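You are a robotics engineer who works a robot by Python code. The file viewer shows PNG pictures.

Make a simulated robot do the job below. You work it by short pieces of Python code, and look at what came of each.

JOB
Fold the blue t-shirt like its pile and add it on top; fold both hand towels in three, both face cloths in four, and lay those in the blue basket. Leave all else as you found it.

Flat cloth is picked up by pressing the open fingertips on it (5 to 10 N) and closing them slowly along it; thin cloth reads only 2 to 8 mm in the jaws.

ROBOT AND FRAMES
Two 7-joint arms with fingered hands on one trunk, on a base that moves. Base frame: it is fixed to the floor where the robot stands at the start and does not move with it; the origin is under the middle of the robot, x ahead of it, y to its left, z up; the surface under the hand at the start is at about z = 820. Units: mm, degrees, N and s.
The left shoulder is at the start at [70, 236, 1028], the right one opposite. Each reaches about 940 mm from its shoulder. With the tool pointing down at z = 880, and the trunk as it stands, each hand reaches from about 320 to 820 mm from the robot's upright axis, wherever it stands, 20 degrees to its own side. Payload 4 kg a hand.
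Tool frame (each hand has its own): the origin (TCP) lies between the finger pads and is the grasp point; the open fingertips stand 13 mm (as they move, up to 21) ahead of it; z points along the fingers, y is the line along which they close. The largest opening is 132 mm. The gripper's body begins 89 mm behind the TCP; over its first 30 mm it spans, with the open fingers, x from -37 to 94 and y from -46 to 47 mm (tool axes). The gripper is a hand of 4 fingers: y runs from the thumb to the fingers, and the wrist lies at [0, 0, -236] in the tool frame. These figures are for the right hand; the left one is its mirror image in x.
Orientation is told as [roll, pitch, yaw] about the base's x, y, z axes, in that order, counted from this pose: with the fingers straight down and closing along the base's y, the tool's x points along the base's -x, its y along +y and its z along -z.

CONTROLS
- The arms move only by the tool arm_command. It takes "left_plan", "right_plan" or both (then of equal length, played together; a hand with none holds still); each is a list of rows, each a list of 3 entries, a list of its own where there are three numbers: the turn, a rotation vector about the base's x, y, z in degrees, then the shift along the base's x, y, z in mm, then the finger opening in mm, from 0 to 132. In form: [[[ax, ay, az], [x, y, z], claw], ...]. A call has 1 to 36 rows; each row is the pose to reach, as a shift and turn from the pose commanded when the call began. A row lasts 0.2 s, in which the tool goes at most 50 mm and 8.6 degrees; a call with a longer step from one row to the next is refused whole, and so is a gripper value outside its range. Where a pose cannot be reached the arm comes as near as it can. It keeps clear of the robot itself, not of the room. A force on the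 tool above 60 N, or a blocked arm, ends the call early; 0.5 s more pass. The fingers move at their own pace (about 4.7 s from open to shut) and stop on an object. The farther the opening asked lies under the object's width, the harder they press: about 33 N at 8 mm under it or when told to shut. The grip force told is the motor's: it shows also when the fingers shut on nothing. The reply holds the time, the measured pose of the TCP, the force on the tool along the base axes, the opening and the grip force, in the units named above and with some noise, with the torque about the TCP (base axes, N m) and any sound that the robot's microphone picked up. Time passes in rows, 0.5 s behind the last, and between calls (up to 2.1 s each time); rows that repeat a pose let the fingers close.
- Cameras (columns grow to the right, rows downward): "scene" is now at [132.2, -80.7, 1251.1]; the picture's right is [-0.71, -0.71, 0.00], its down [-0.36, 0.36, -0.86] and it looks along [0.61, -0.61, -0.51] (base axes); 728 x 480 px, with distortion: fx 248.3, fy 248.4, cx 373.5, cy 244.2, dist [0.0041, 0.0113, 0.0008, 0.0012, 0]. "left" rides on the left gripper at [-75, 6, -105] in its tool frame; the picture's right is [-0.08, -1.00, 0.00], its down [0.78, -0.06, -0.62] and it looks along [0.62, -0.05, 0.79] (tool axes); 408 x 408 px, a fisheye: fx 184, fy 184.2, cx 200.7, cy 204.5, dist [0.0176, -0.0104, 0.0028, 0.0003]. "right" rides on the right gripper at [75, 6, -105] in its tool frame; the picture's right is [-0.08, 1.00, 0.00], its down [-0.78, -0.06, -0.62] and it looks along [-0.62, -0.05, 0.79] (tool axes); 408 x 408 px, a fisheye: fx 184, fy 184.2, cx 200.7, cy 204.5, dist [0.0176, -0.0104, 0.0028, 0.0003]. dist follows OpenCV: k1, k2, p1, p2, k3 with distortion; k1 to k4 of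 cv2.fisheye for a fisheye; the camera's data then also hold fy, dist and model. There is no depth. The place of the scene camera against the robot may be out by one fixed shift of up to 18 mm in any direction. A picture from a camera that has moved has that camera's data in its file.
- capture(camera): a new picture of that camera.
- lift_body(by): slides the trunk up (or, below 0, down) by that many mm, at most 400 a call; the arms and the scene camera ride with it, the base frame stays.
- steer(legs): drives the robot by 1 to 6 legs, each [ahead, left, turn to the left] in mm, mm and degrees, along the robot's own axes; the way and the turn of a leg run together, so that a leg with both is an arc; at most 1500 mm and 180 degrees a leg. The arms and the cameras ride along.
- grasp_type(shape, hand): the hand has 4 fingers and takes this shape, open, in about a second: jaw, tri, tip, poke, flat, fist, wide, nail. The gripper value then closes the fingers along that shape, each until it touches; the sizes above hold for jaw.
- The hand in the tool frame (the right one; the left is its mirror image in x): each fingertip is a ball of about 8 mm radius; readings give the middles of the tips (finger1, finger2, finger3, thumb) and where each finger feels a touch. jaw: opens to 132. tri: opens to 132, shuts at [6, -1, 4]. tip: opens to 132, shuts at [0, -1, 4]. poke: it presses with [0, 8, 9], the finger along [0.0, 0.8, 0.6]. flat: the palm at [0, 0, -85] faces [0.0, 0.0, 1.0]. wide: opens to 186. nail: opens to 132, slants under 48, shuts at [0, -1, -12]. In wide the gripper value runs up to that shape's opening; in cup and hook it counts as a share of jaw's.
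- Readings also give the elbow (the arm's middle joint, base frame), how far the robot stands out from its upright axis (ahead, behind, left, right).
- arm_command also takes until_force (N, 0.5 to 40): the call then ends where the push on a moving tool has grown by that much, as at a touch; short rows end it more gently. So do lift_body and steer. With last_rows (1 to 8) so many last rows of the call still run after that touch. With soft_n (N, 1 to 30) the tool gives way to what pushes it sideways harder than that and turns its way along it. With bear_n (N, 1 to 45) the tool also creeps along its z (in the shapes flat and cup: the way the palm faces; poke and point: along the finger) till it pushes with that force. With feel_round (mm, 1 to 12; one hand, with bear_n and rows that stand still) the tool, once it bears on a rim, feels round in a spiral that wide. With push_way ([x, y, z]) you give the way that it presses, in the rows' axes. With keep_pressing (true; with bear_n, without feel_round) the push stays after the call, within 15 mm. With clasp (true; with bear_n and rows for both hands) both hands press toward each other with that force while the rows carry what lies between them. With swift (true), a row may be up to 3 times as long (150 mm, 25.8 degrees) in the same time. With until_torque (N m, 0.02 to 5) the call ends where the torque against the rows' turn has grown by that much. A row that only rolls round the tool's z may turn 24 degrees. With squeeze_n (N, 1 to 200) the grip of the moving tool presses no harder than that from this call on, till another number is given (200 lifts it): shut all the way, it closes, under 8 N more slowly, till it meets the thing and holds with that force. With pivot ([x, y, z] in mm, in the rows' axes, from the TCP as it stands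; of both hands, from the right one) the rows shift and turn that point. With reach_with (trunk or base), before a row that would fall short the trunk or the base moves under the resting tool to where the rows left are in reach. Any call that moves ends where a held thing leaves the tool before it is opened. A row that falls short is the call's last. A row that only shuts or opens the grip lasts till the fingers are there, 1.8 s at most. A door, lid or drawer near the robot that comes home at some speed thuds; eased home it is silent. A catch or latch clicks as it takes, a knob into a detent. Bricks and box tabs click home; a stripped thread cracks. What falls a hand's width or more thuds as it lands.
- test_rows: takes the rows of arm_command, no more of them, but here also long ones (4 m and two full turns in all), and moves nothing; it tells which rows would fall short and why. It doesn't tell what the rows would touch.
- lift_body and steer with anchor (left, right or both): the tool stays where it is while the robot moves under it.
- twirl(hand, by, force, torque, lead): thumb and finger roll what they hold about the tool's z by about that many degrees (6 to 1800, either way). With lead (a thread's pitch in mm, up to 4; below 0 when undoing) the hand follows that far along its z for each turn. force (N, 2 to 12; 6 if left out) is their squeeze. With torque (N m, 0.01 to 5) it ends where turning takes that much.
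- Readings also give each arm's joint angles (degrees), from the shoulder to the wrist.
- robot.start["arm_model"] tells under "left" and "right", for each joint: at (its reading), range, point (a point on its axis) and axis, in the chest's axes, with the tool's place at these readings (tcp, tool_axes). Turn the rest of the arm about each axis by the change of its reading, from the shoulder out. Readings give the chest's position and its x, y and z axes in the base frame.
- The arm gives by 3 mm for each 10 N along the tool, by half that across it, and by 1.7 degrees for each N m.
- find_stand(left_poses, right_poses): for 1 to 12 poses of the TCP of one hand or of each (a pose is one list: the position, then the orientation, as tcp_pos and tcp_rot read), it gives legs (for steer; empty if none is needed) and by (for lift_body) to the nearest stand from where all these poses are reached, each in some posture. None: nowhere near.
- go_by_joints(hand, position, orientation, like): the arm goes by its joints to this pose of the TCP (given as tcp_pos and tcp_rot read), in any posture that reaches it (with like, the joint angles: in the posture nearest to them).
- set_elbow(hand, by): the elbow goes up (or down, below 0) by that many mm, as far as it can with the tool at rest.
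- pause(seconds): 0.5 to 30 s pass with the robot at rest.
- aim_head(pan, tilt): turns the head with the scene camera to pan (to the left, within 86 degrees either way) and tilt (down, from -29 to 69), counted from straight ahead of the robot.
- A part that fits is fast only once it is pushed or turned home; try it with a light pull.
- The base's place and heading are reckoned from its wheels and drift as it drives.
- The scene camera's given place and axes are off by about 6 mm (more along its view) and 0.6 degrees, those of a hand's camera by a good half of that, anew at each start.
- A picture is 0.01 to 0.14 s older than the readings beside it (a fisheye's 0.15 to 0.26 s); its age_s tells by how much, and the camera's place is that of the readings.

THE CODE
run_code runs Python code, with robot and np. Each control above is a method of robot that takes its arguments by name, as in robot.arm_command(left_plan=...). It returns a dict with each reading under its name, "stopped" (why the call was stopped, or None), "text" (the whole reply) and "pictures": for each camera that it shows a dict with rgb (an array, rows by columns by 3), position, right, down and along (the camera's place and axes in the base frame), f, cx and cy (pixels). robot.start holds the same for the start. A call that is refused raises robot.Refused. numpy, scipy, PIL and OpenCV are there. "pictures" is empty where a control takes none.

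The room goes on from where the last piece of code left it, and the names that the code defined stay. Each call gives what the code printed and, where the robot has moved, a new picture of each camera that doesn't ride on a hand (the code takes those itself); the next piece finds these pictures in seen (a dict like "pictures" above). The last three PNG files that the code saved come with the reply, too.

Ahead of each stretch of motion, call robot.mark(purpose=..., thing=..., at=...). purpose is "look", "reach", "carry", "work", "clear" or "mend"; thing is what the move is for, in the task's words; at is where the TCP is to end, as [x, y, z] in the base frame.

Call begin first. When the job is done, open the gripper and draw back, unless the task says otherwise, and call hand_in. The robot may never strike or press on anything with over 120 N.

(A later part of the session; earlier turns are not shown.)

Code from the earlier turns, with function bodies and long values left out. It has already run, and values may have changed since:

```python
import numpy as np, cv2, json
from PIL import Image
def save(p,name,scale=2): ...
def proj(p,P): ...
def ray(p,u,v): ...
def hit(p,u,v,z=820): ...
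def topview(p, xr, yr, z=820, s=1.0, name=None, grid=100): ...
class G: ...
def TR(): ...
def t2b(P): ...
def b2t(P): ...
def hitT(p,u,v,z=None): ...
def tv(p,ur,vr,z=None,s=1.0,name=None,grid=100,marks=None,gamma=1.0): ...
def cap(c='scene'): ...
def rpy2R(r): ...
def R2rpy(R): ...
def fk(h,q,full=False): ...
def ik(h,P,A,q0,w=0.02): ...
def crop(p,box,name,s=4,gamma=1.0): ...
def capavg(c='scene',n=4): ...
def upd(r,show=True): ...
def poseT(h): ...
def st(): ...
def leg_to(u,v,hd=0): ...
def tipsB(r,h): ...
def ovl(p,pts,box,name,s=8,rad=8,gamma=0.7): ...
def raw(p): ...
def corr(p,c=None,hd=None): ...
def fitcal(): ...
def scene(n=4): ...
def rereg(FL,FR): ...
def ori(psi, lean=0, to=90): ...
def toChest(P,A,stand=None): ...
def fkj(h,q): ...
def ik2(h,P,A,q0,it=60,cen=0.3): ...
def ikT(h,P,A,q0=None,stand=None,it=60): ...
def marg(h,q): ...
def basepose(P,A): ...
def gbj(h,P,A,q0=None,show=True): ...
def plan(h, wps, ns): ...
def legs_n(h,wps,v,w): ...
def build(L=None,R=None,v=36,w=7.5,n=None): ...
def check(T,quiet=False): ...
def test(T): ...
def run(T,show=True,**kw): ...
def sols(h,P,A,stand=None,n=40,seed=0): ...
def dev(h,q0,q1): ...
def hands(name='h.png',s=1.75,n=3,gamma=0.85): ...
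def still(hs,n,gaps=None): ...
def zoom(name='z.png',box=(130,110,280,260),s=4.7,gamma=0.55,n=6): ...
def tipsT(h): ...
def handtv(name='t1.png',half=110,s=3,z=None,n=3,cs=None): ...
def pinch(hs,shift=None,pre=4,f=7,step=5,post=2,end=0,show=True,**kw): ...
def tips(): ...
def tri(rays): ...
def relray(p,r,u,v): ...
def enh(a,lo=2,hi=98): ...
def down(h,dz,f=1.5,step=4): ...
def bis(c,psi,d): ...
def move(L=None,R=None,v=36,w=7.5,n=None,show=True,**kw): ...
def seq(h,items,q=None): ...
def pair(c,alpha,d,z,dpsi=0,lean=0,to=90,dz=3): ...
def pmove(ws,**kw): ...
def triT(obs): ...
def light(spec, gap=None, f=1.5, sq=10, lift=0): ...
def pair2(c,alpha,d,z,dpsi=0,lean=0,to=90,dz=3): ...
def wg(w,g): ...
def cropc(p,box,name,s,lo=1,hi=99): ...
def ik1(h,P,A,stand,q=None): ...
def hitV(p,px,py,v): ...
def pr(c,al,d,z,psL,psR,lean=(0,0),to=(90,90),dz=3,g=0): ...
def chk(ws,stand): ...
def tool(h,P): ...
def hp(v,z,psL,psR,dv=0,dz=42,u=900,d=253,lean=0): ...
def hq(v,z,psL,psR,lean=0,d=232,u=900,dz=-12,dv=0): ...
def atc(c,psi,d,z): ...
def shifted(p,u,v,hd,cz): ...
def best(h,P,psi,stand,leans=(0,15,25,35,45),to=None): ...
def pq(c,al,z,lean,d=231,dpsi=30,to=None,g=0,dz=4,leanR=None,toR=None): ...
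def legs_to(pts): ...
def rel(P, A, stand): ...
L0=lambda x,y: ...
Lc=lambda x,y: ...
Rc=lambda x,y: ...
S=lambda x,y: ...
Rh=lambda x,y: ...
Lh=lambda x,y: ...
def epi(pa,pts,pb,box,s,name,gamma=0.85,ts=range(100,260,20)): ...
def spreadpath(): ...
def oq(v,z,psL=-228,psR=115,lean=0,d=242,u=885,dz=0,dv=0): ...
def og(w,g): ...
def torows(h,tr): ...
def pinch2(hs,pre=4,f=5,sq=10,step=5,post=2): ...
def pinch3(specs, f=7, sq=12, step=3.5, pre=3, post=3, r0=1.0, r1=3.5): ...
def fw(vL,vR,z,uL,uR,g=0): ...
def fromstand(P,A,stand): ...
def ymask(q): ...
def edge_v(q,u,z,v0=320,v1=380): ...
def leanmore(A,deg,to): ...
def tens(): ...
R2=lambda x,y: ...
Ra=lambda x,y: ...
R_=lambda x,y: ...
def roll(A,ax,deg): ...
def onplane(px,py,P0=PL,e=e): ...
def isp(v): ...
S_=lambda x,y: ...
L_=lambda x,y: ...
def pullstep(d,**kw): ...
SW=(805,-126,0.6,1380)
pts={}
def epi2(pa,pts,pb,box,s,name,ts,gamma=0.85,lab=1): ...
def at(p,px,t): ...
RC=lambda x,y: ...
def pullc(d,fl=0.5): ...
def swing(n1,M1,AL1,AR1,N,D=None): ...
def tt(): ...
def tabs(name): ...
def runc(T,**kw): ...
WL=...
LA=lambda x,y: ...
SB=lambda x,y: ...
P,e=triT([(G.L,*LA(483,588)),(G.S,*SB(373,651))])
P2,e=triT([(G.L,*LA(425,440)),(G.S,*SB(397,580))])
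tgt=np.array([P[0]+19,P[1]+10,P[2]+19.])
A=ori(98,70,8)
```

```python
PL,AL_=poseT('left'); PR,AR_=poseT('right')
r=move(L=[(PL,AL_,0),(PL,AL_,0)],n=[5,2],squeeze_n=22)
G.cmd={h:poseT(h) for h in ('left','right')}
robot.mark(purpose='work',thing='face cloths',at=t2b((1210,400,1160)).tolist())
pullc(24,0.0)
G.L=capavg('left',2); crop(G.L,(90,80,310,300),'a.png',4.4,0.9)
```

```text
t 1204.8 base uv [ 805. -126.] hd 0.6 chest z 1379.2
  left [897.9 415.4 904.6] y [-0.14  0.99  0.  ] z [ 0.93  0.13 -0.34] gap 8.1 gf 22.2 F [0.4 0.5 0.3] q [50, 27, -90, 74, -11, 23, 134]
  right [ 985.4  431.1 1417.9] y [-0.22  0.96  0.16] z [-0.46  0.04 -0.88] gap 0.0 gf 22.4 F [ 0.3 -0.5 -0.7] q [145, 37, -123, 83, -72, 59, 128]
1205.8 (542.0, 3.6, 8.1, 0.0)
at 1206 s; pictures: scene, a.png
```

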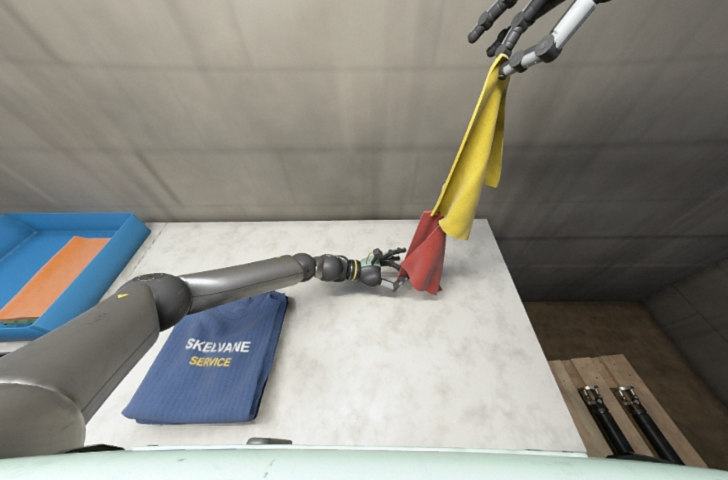

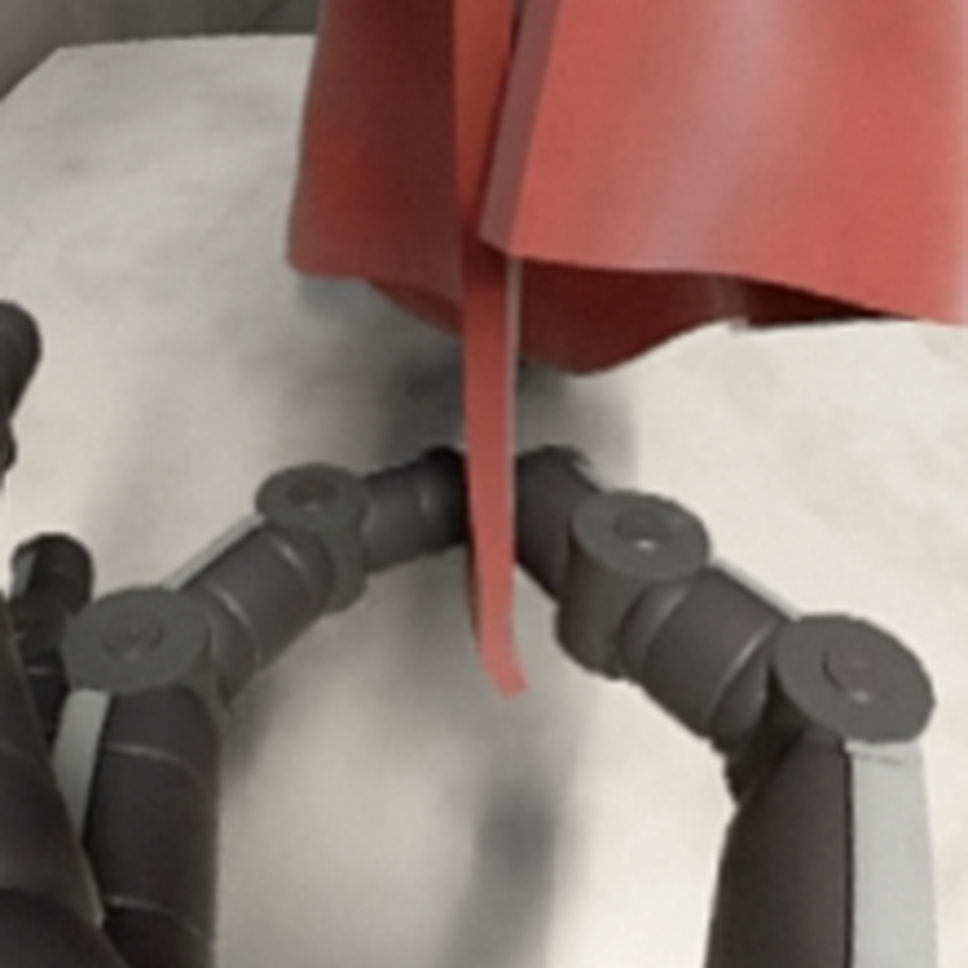

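```python
T=swing((1,0,0),(935,410,1160),ori(82,12,0),ori(97,36,180),20,D=546)
t=runc(T,test=True)['text']; print(t[:200])
if 'short' not in t:
    runc(T); st(); print(tens())
    robot.pause(seconds=0.8)
    G.S=scene(4); crop(G.S,(250,150,600,360),'b.png',4.2,0.9); hands()
```

```text
every row is in reach
left fingertips at the last pose, as now bent (base frame): [[754.0, -932.0, 1163.0], [701.0, -877.0, 1158.0], [776.0, -893.0, 1154.0], [687.0, -869.0, 1158.0]]
right fingertips 
t 1212.6 base uv [ 805. -126.] hd 0.6 chest z 1379.6
  left [ 664.1  409.8 1160.6] y [0.13 0.99 0.03] z [ 0.21  0.   -0.98] gap 7.9 gf 22.8 F [ 9.  -0.  -0.6] q [111, 38, -104, 102, -74, 21, 148]
  right [1206.6  409.3 1159.8] y [-0.11  0.99  0.08] z [-0.6 -0.  -0.8] gap 0.0 gf 22.5 F [-8.3 -0.7  0.1] q [125, 63, -135, 78, -68, 53, 101]
(542.4, 9.0, 7.9, 0.0)
at 1214 s; pictures: scene, b.png, h.png
```

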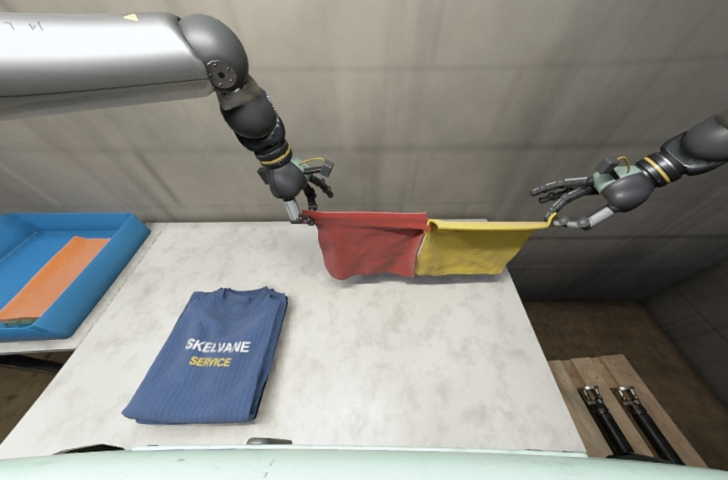

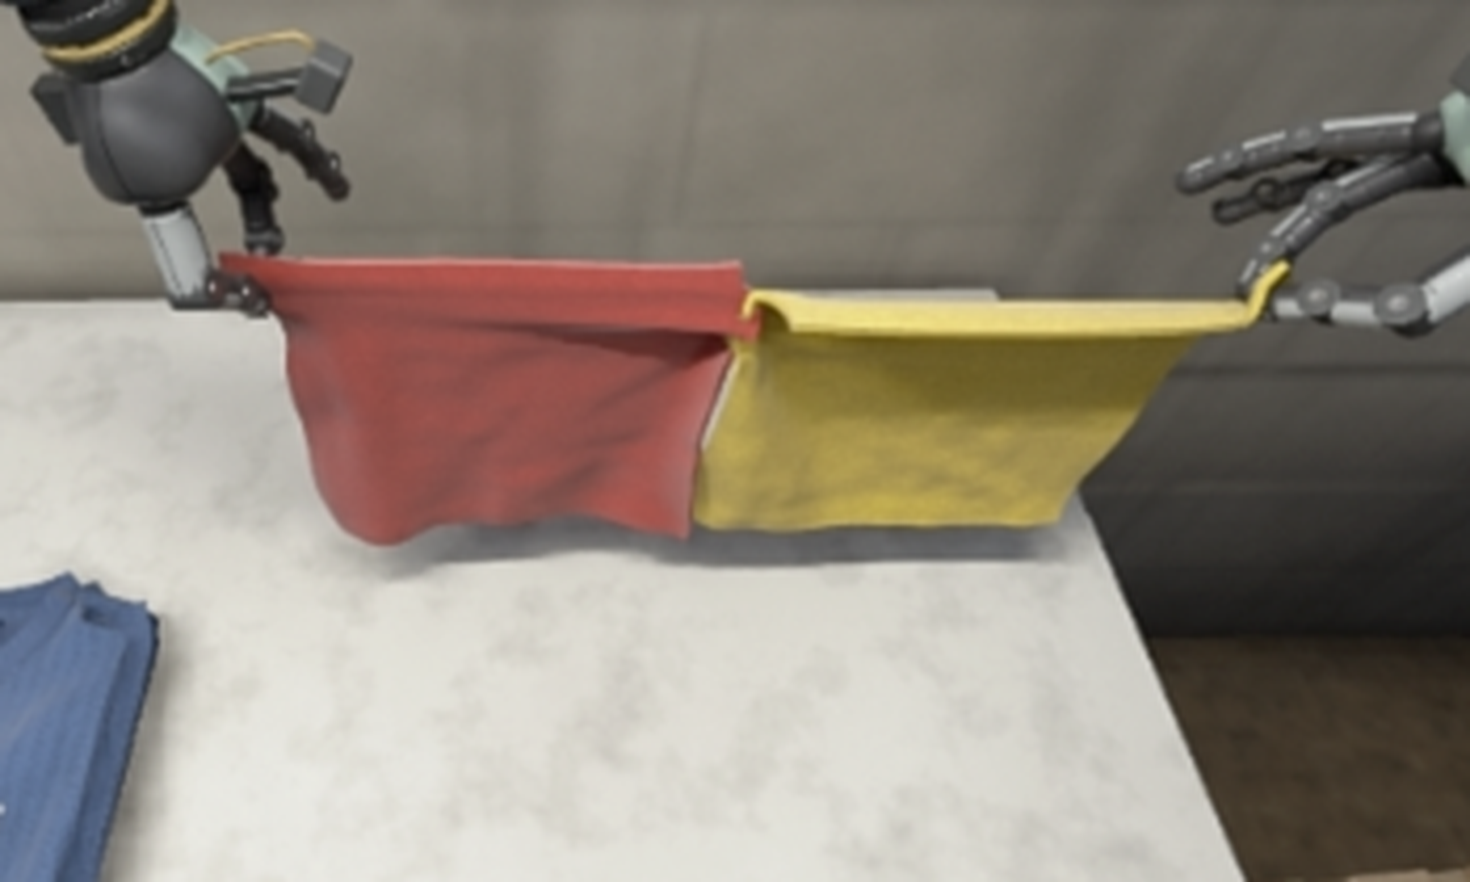

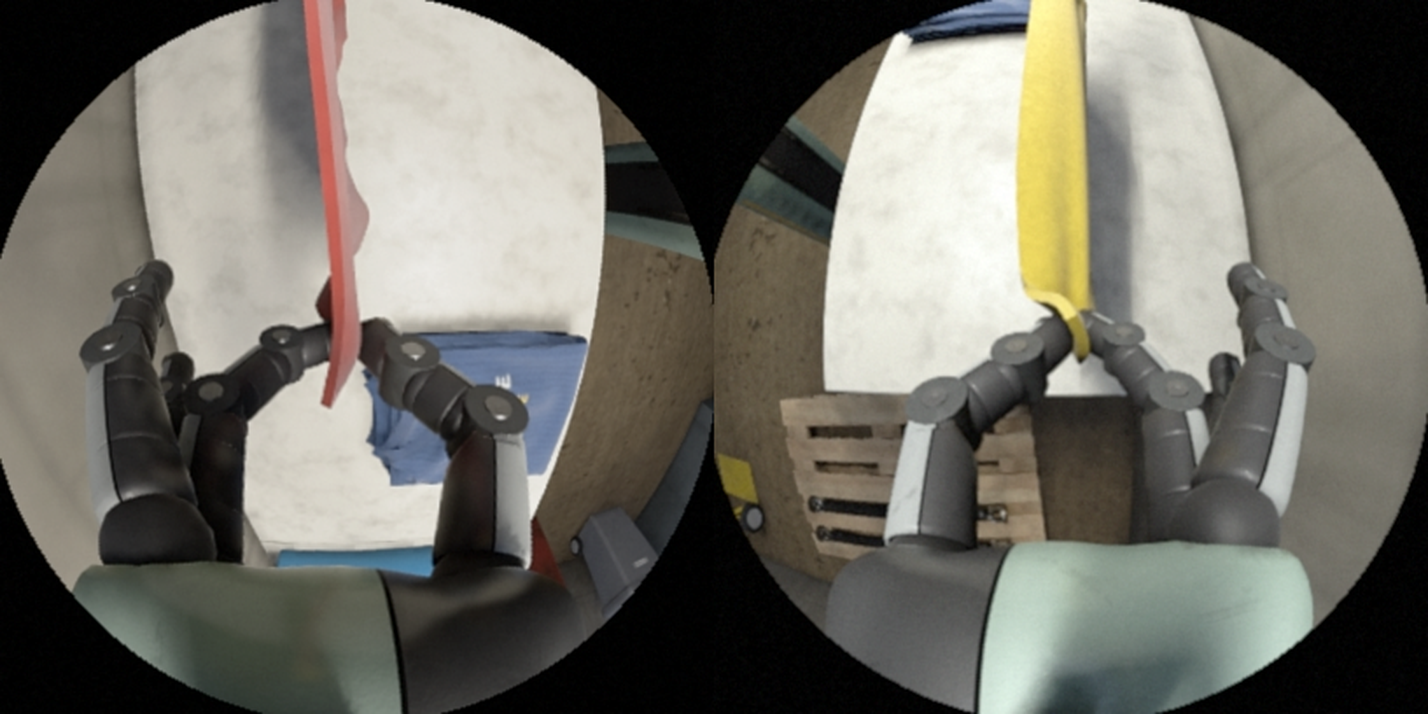

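```python
PL,AL_=poseT('left'); PR,AR_=poseT('right')
G.cmd['left']=(G.cmd['left'][0],G.cmd['left'][1])
N=8; (PL0,AL0),(PR0,AR0)=G.cmd['left'],G.cmd['right']
PL1=np.array([677,410,1160.]); PR1=np.array([1193,410,1160.])
T=swing((1,0,0),(935,410,1160),ori(82,12,0),leanmore(ori(97,30,180),14,270),6,D=516)
runc(T); st(); print(tens()); robot.pause(seconds=0.8)
G.S=scene(5); crop(G.S,(270,180,590,310),'b.png',4.6,0.9); hands()
def vv(p,ur,zr,v,s=2,name='a.png',grid=50):
    us=np.arange(ur[0],ur[1],1/s); zs=np.arange(zr[1],zr[0],-1/s); U,Z=np.meshgrid(us,zs); P=t2b(np.stack([U,np.full_like(U,v),Z],-1)); a,b=proj(p,P)
    im=cv2.remap(p['rgb'],a.astype(np.float32),b.astype(np.float32),cv2.INTER_CUBIC); ov=im.copy()
    for z in range(int(np.ceil(zr[0]/grid)*grid),zr[1],grid): cv2.line(ov,(0,int((zr[1]-z)*s)),(im.shape[1],int((zr[1]-z)*s)),(255,0,255),1); cv2.putText(im,str(z),(2,int((zr[1]-z)*s)-2),0,0.42,(255,0,0),1)
    for u in range(int(np.ceil(ur[0]/grid)*grid),ur[1],grid): cv2.line(ov,(int((u-ur[0])*s),0),(int((u-ur[0])*s),im.shape[0]),(255,0,255),1); cv2.putText(im,str(u),(int((u-ur[0])*s)+2,12),0,0.42,(255,0,0),1)
    Image.fromarray(cv2.addWeighted(im,0.8,ov,0.2,0)).save(name)
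vv(G.S,(600,1280),(830,1260),410)
```

```text
t 1215.7 base uv [ 805. -126.] hd 0.6 chest z 1380.0
  left [ 677.3  410.1 1160.1] y [0.13 0.99 0.03] z [ 0.21  0.   -0.98] gap 7.9 gf 21.7 F [ 1.5  0.  -0.4] q [113, 36, -107, 102, -71, 22, 151]
  right [1193.   410.  1160.2] y [-0.11  0.98 -0.18] z [-0.5  -0.21 -0.84] gap 0.0 gf 21.9 F [-1.2 -0.6  0. ] q [121, 46, -144, 67, -78, 64, 98]
(515.7, 1.5, 7.9, 0.0)
at 1217 s; pictures: scene, b.png, h.png, a.png
```

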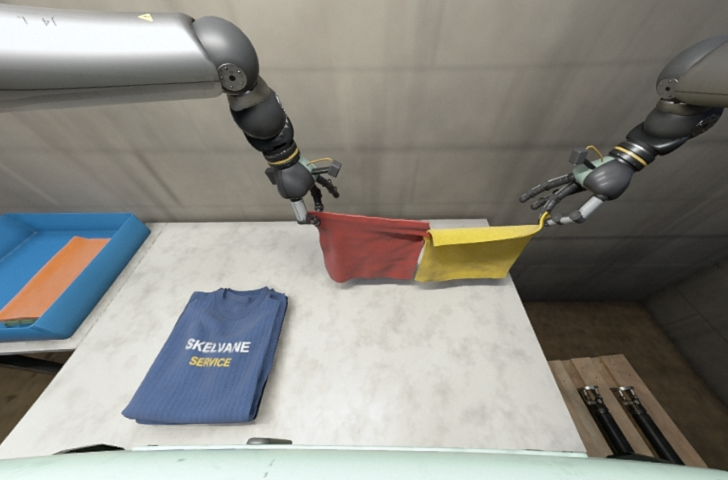

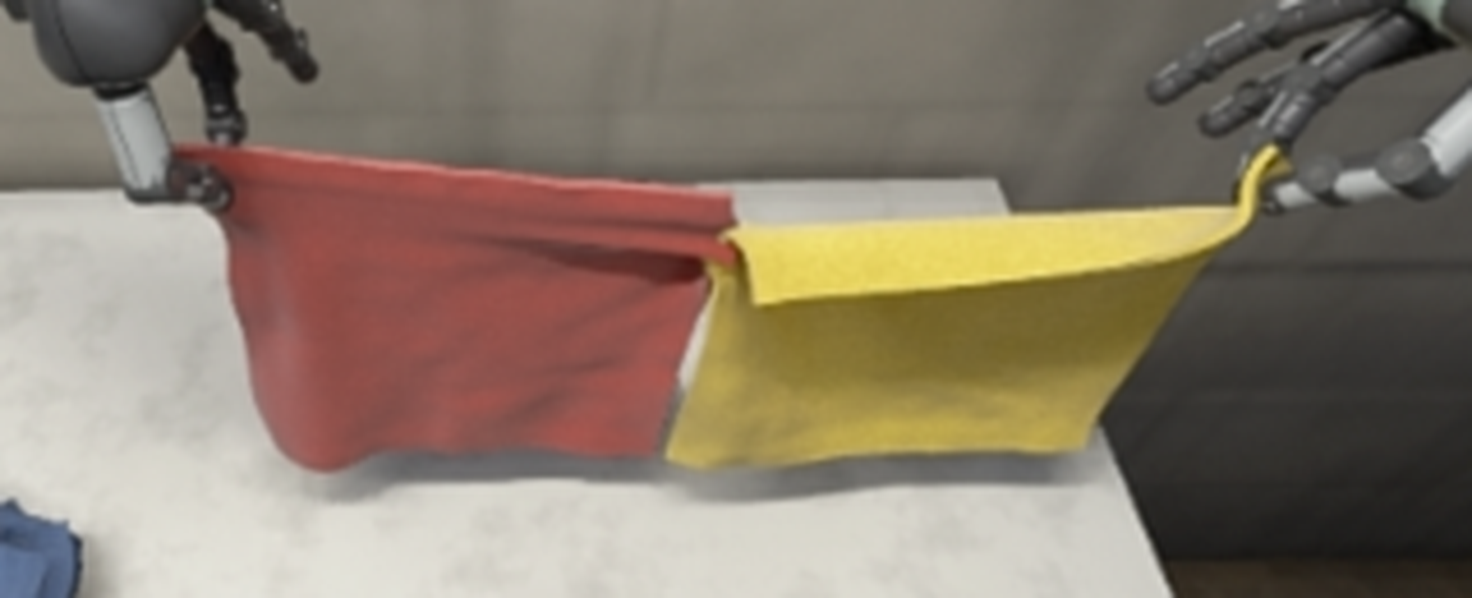

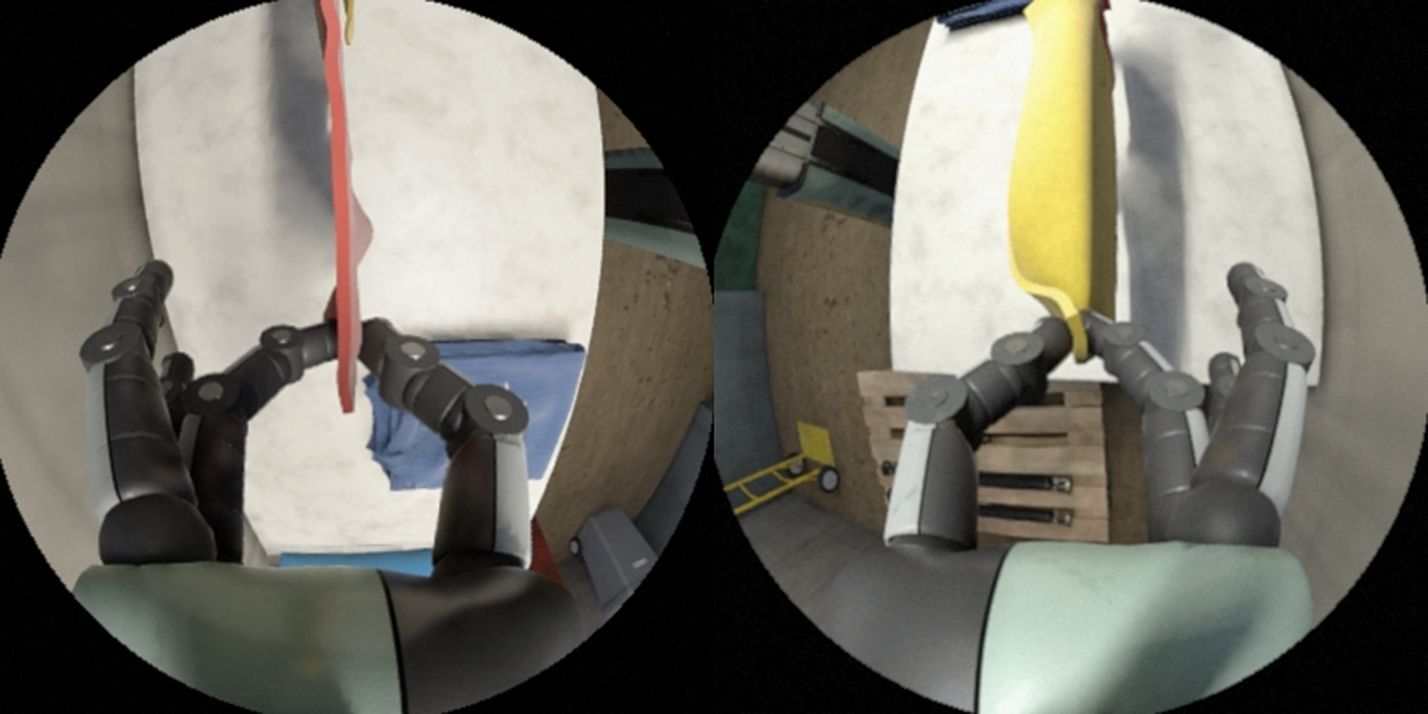

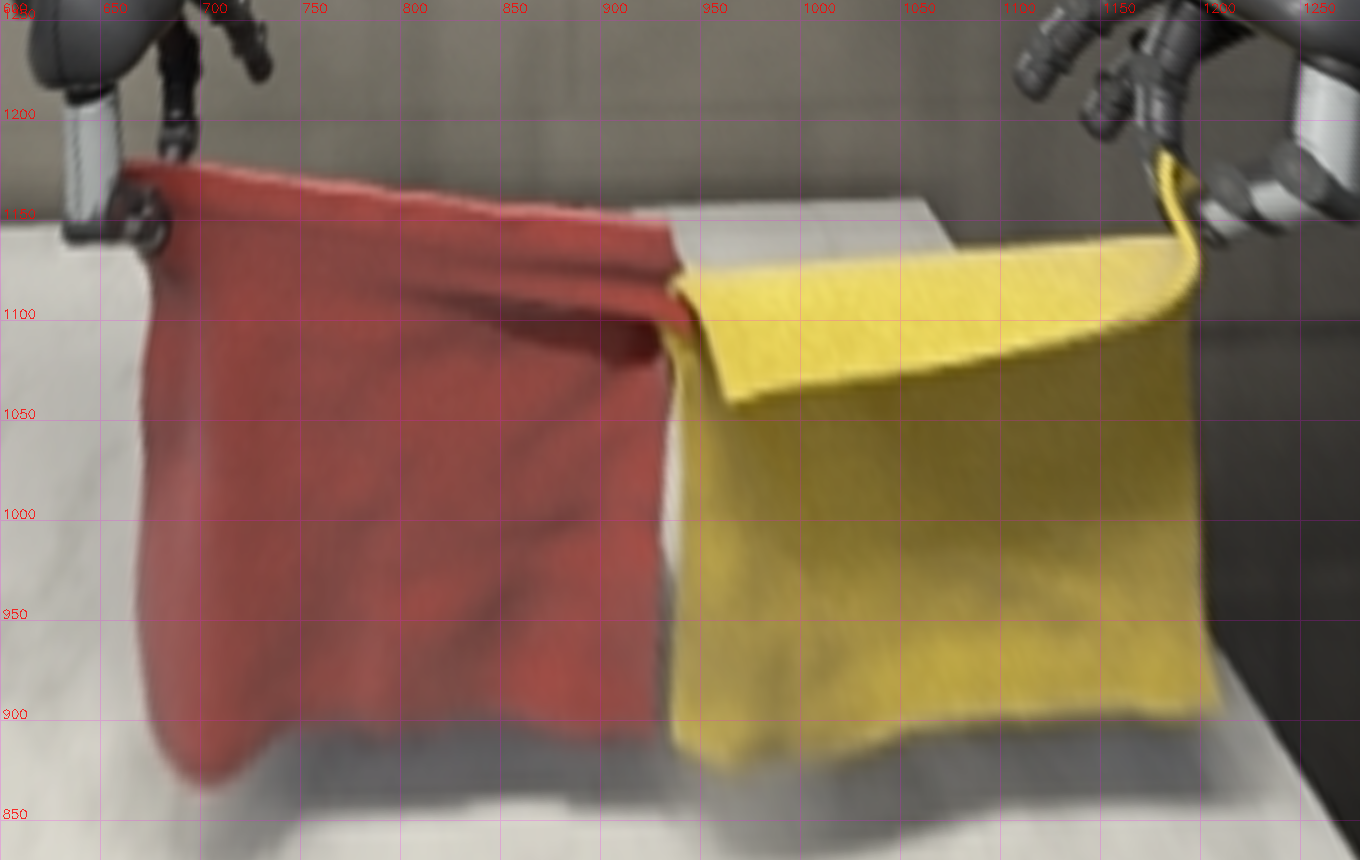

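```python
def fq(v,z,lean=0,d=516,u=935,psL=80,psR=97,inL=0,inR=26,g=0,dz=0,dv=0):
    return (((u-d/2,v+dv/2,z+dz/2),leanmore(ori(psL,inL,0),lean,90),g),((u+d/2,v-dv/2,z-dz/2),leanmore(ori(psR,inR,180),lean,90),g))
ws=[fq(545,1108,14),fq(425,1060,10),fq(300,938,8),fq(330,935,0),fq(390,905,-10),fq(430,853,-18),fq(480,848,-18)]
for S in [(805,-126,0.6,1380),(935,-126,0,1380),(935,-110,0,1340)]:
    print(S); chk(ws,S)
```

```text
(805, -126, 0.6, 1380)
   left (805, -126, 0.6, 1380) [ 677.  545. 1108.] err 0 0 m 20 [109, 17, -119, 78, -64, 11, 141]
   left (805, -126, 0.6, 1380) [ 677.  425. 1060.] err 0 0 m 16 [108, 26, -117, 104, -65, 2, 156]
   left (805, -126, 0.6, 1380) [677. 300. 938.] err 0 0 m 7 [88, 30, -114, 118, -68, -21, 165]
   left (805, -126, 0.6, 1380) [677. 330. 935.] err 0 0 m 15 [90, 27, -116, 106, -65, -6, 157]
   left (805, -126, 0.6, 1380) [677. 390. 905.] err 0 0 m 20 [88, 17, -120, 78, -64, 13, 142]
   left (805, -126, 0.6, 1380) [677. 430. 853.] err 0 0 m 15 [78, -2, -132, 38, -67, 36, 124]
   left (805, -126, 0.6, 1380) [677. 480. 848.] err 17 3 m 1 [74, -9, -146, 20, -62, 53, 123]
   right (805, -126, 0.6, 1380) [1193.  545. 1108.] err 0 0 m 27 [104, 52, -118, 63, -57, 38, 101]
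   right (805, -126, 0.6, 1380) [1193.  425. 1060.] err 0 0 m 24 [101, 71, -113, 89, -60, 25, 104]
   right (805, -126, 0.6, 1380) [1193.  300.  938.] err 0 0 m 38 [79, 84, -108, 103, -46, 15, 101]
   right (805, -126, 0.6, 1380) [1193.  330.  935.] err 0 0 m 29 [80, 73, -106, 91, -55, 21, 103]
   right (805, -126, 0.6, 1380) [1193.  390.  905.] err 0 0 m 24 [82, 51, -117, 62, -60, 38, 100]
   right (805, -126, 0.6, 1380) [1193.  430.  853.] err 0 0 m 1 [71, 26, -146, 22, -40, 75, 113]
   right (805, -126, 0.6, 1380) [1193.  480.  848.] err 24 4 m 1 [72, 25, -146, 22, -26, 74, 126]
(935, -126, 0, 1380)
   left (935, -126, 0, 1380) [ 677.  545. 1108.] err 0 0 m 20 [111, 33, -121, 82, -64, 9, 129]
   left (935, -126, 0, 1380) [ 677.  425. 1060.] err 0 0 m 19 [110, 45, -121, 107, -65, 0, 140]
   left (935, -126, 0, 1380) [677. 300. 938.] err 0 0 m 21 [90, 54, -117, 122, -63, -21, 144]
   left (935, -126, 0, 1380) [677. 330. 935.] err 0 0 m 20 [92, 47, -118, 110, -64, -7, 140]
   left (935, -126, 0, 1380) [677. 390. 905.] err 0 0 m 19 [89, 33, -122, 82, -65, 11, 129]
   left (935, -126, 0, 1380) [677. 430. 853.] err 0 0 m 16 [80, 15, -129, 45, -68, 31, 114]
   left (935, -126, 0, 1380) [677. 480. 848.] err 10 2 m 1 [77, 5, -146, 28, -59, 50, 116]
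   right (935, -126, 0, 1380) [1193.  545. 1108.] err 0 0 m 32 [103, 47, -113, 78, -52, 26, 119]
   right (935, -126, 0, 1380) [1193.  425. 1060.] err 0 0 m 30 [98, 63, -109, 102, -54, 15, 124]
   right (935, -126, 0, 1380) [1193.  300.  938.] err 0 0 m 28 [77, 73, -107, 116, -42, 0, 118]
   right (935, -126, 0, 1380) [1193.  330.  935.] err 0 0 m 33 [78, 65, -104, 104, -51, 10, 121]
   right (935, -126, 0, 1380) [1193.  390.  905.] err 0 0 m 28 [80, 47, -110, 78, -56, 26, 118]
   right (935, -126, 0, 1380) [1193.  430.  853.] err 0 0 m 23 [75, 25, -124, 41, -56, 50, 112]
   right (935, -126, 0, 1380) [1193.  480.  848.] err 1 0 m 1 [70, 13, -146, 18, -31, 74, 131]
(935, -110, 0, 1340)
   left (935, -110, 0, 1340) [ 677.  545. 1108.] err 0 0 m 18 [117, 35, -123, 87, -66, 12, 131]
   left (935, -110, 0, 1340) [ 677.  425. 1060.] err 0 0 m 17 [118, 46, -123, 112, -67, 4, 143]
   left (935, -110, 0, 1340) [677. 300. 938.] err 0 0 m 15 [98, 55, -120, 129, -66, -18, 149]
   left (935, -110, 0, 1340) [677. 330. 935.] err 0 0 m 18 [99, 49, -121, 117, -66, -5, 145]
   left (935, -110, 0, 1340) [677. 390. 905.] err 0 0 m 18 [96, 36, -124, 91, -66, 12, 134]
   left (935, -110, 0, 1340) [677. 430. 853.] err 0 0 m 16 [87, 21, -128, 61, -68, 28, 120]
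   left (935, -110, 0, 1340) [677. 480. 848.] err 0 0 m 8 [82, 7, -139, 33, -69, 45, 110]
   right (935, -110, 0, 1340) [1193.  545. 1108.] err 0 0 m 29 [109, 50, -114, 83, -55, 27, 121]
   right (935, -110, 0, 1340) [1193.  425. 1060.] err 0 0 m 27 [105, 65, -110, 107, -57, 17, 127]
   right (935, -110, 0, 1340) [1193.  300.  938.] err 0 0 m 22 [83, 78, -108, 122, -47, 1, 121]
   right (935, -110, 0, 1340) [1193.  330.  935.] err 0 0 m 30 [84, 69, -105, 111, -54, 10, 124]
   right (935, -110, 0, 1340) [1193.  390.  905.] err 0 0 m 27 [85, 52, -111, 87, -57, 25, 122]
   right (935, -110, 0, 1340) [1193.  430.  853.] err 0 0 m 26 [81, 34, -120, 57, -58, 43, 115]
   right (935, -110, 0, 1340) [1193.  480.  848.] err 0 0 m 13 [79, 20, -134, 34, -53, 61, 115]
at 1217 s; pictures: none, as the robot has not moved
```

```python
robot.mark(purpose='work',thing='face cloths (first fold)',at=t2b((1193,510,1110)).tolist())
r=upd(robot.steer(legs=[leg_to(935,-122,0)],anchor='both'),False); print(r['stopped'],tens())
r=upd(robot.lift_body(by=-48),False)
st()
r=pmove([fq(510,1110,10,d=517)],v=14,show=True); print(tens())
robot.pause(seconds=1.0)
G.S=scene(4); vv(G.S,(600,1280),(800,1200),510); hands()
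```

```text
None (515.6, 1.4, 7.9, 0.0)
t 1221.5 base uv [ 930. -125.] hd 0.0 chest z 1332.2
  left [ 674.7  410.  1112.5] y [0.13 0.99 0.03] z [ 0.21  0.   -0.98] gap 7.9 gf 22.0 F [ 1.4 -0.2 -0.6] q [117, 51, -112, 102, -76, 24, 134]
  right [1189.3  409.1 1112.5] y [-0.11  0.98 -0.18] z [-0.5  -0.21 -0.84] gap 0.0 gf 22.5 F [-1.1 -0.4 -0.3] q [116, 49, -122, 86, -70, 49, 126]
t 1223.7 base uv [ 930. -125.] hd 0.0 chest z 1331.5
  left [ 676.8  510.7 1109. ] y [0.17 0.97 0.17] z [ 0.    0.17 -0.99] gap 8.1 gf 22.8 F [ 2.4  0.3 -0.6] q [117, 36, -118, 88, -72, 14, 131]
  right [1193.5  510.6 1109.1] y [-0.11  0.97  0.22] z [-0.44  0.15 -0.89] gap 0.0 gf 22.3 F [-1.3 -1.  -0.4] q [114, 50, -118, 85, -56, 31, 124]
(516.7, 2.4, 8.1, 0.0)
at 1226 s; pictures: scene, a.png, h.png
```

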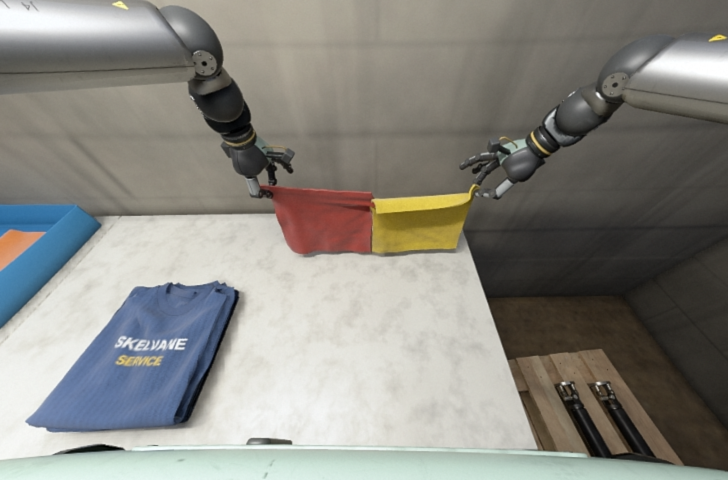

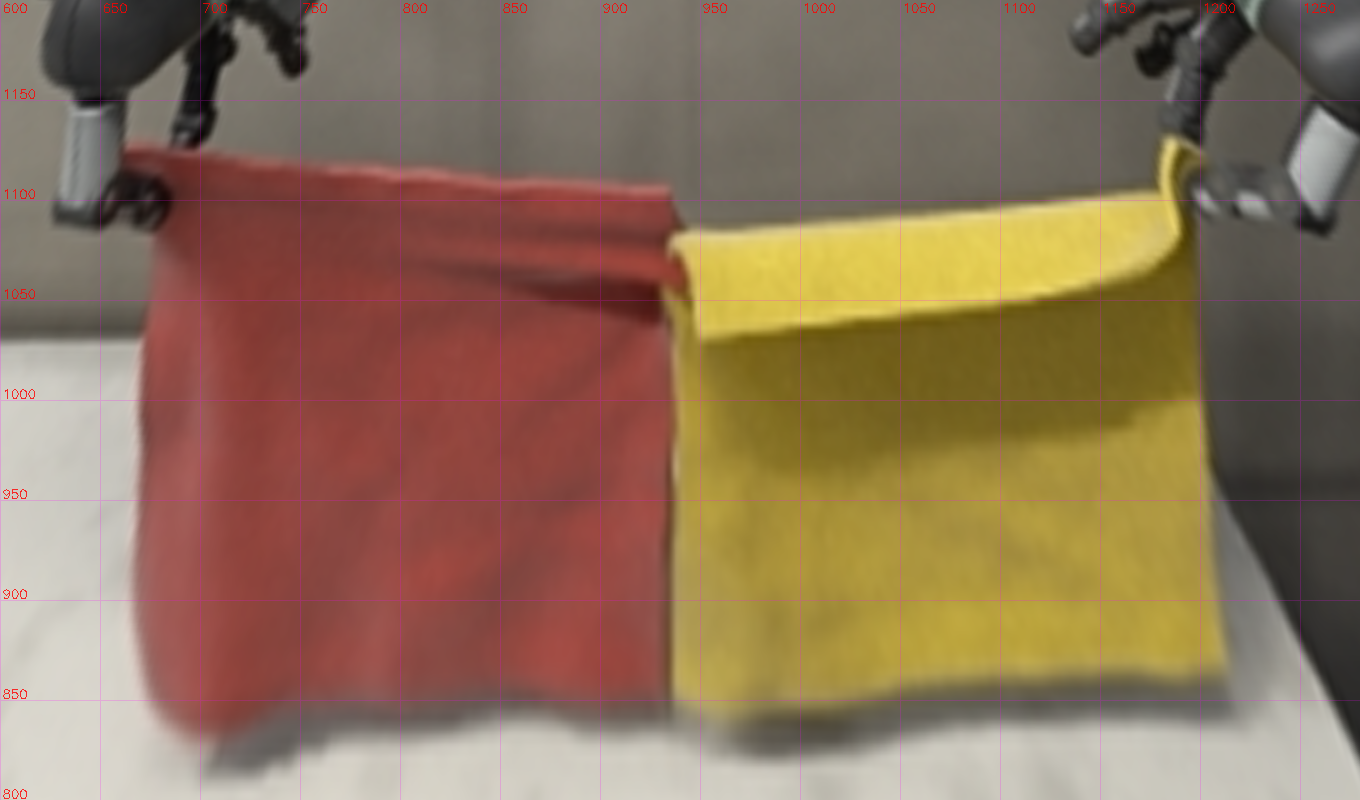

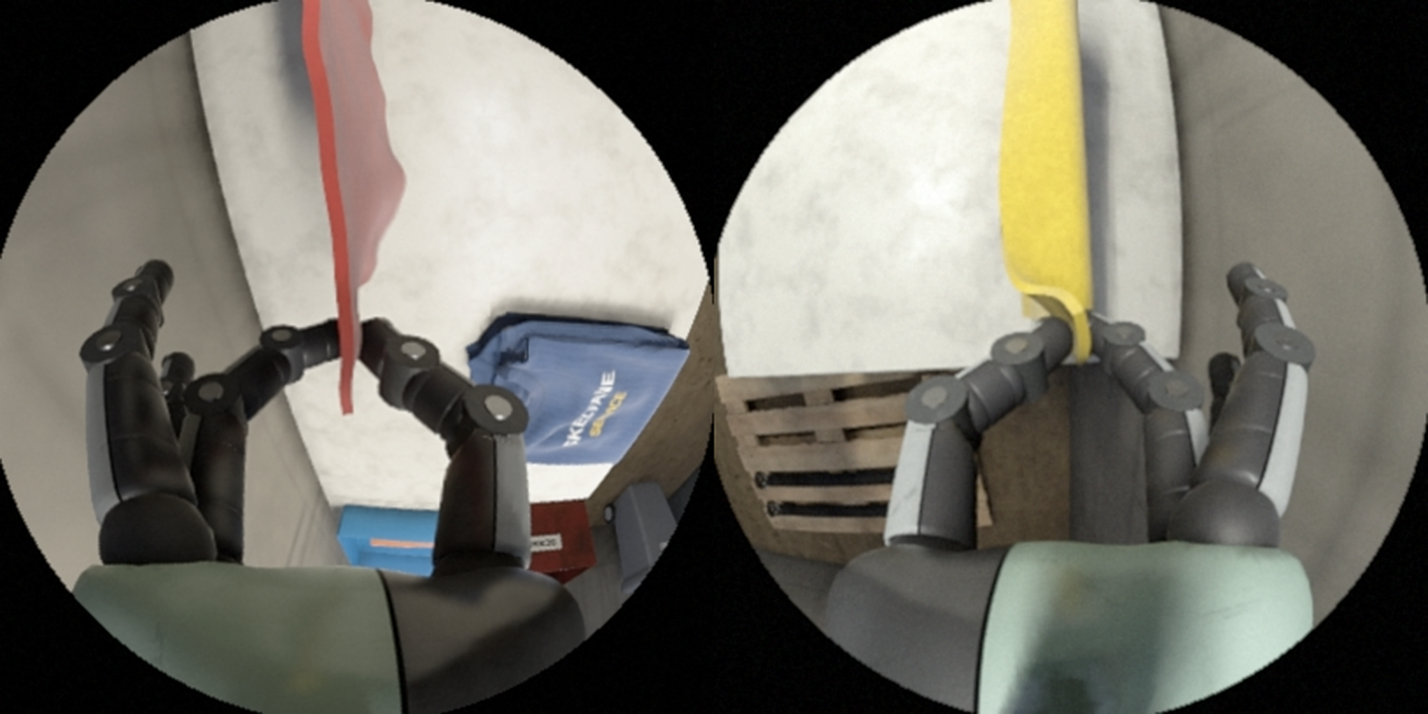

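```python
ws=[fq(385,1060,12,d=513),fq(262,940,12,d=512)]
r=pmove(ws,v=20); print(tens())
G.S=scene(4); tv(G.S,(600,1280),(180,560),s=2,name='a.png',grid=50); hands()
```

```text
t 1231.8 base uv [ 930. -125.] hd 0.0 chest z 1330.3
  left [678.7 261.1 940.4] y [0.18 0.96 0.2 ] z [-0.    0.2  -0.98] gap 8.1 gf 21.8 F [ 1.2  0.  -0.2] q [102, 57, -125, 138, -65, -25, 155]
  right [1191.1  261.7  940.1] y [-0.11  0.96  0.26] z [-0.44  0.19 -0.88] gap 0.0 gf 22.0 F [-0.8 -0.5 -0.1] q [100, 84, -126, 131, -42, -4, 120]
(512.4, 1.2, 8.1, 0.0)
at 1232 s; pictures: scene, a.png, h.png
```

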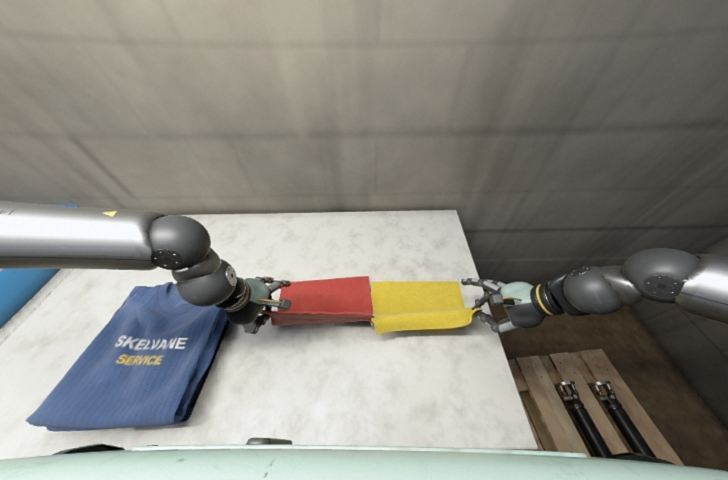

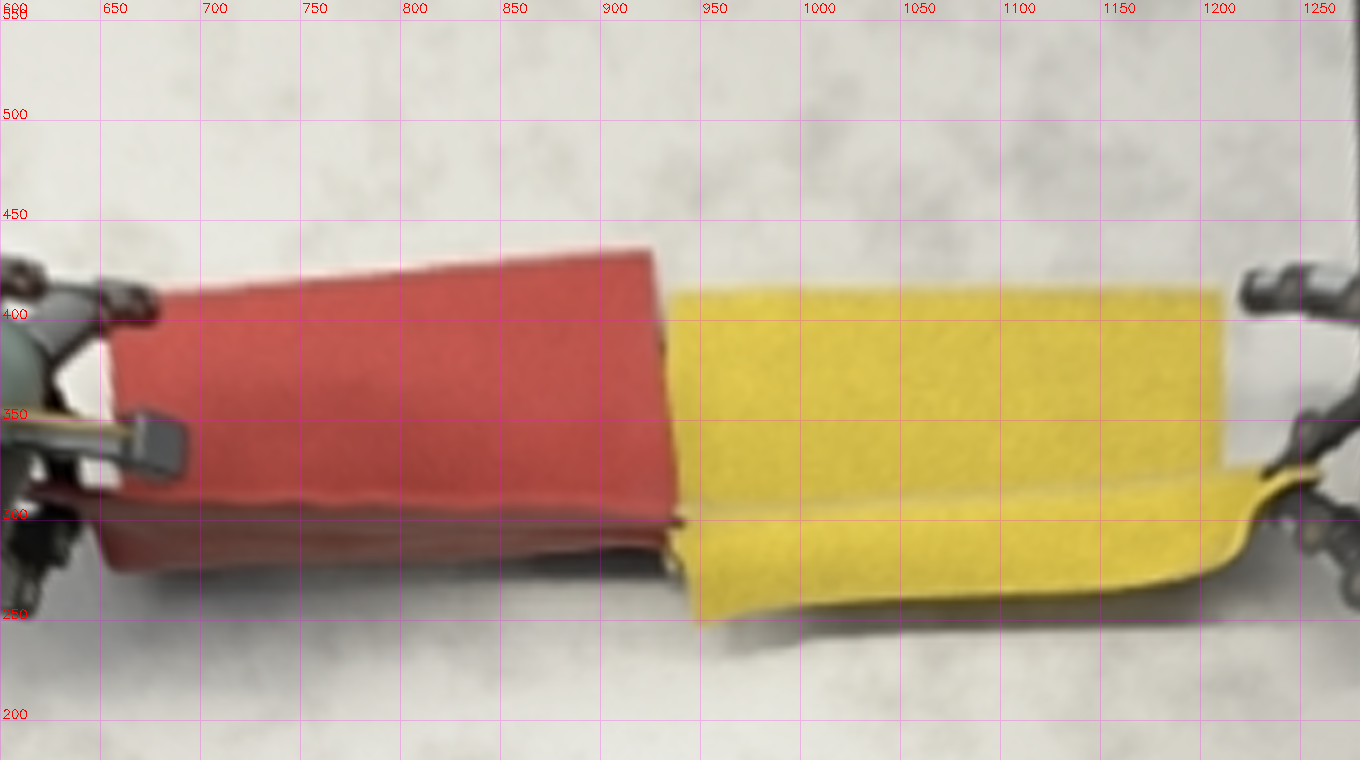

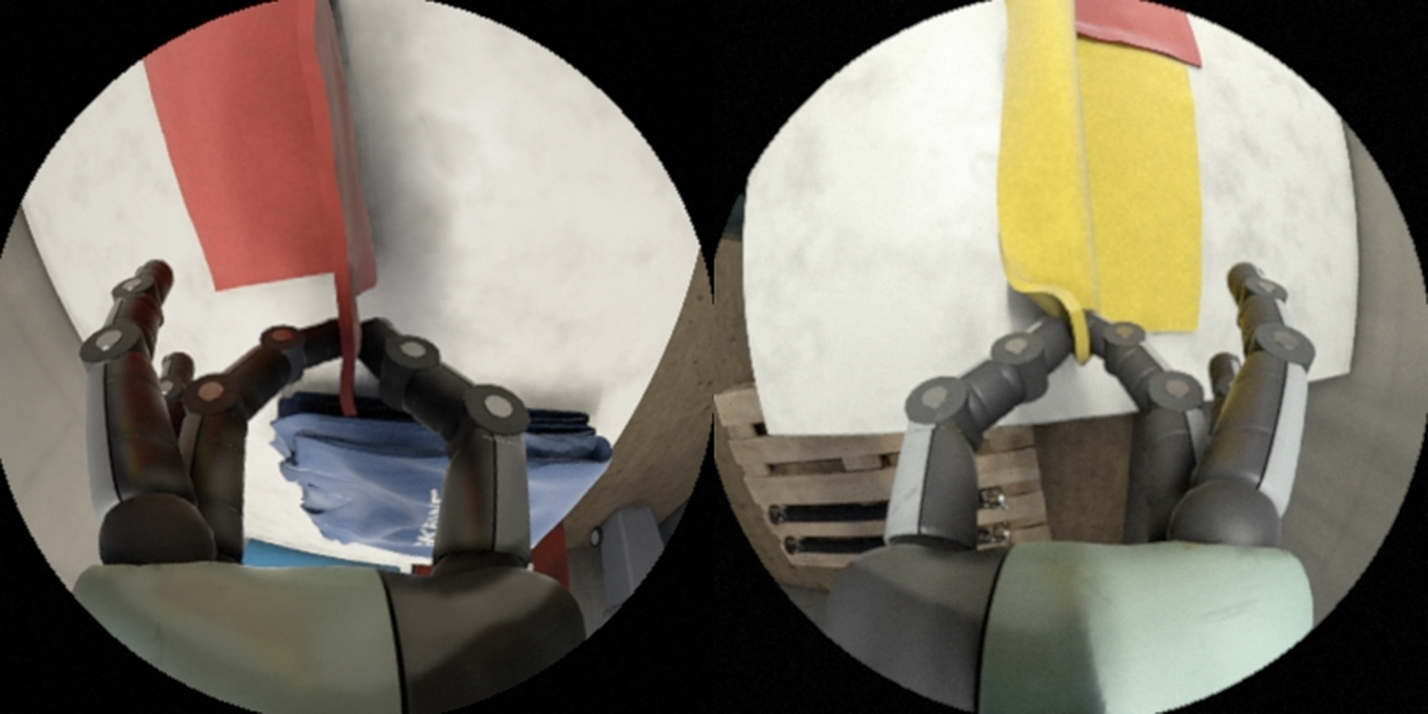

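```python
ws=[fq(290,936,4,d=514),fq(328,920,-5,d=515),fq(362,892,-13,d=515),fq(384,856,-20,d=514,dv=-4)]
r=pmove(ws,v=14); print(tens())
G.S=scene(5); tv(G.S,(600,1280),(200,520),z=832,s=2,name='a.png',grid=50); hands()
```

```text
t 1236.4 base uv [ 930. -125.] hd 0.0 chest z 1330.5
  left [678.1 382.5 856.1] y [ 0.17  0.93 -0.33] z [-0.   -0.34 -0.94] gap 7.9 gf 22.1 F [ 1.5 -0.3  0.2] q [89, 26, -126, 72, -69, 24, 125]
  right [1191.9  389.8  863.4] y [-0.1   0.96 -0.25] z [-0.44 -0.27 -0.86] gap 0.0 gf 22.0 F [ 0.7 -6.  20.2] q [86, 41, -122, 72, -54, 38, 122]
   > right_touch: [-, -, [-27.7, 78.9, 12.1], -]
(514.0, 1.5, 7.9, 0.0)
at 1236 s; pictures: scene, a.png, h.png
```

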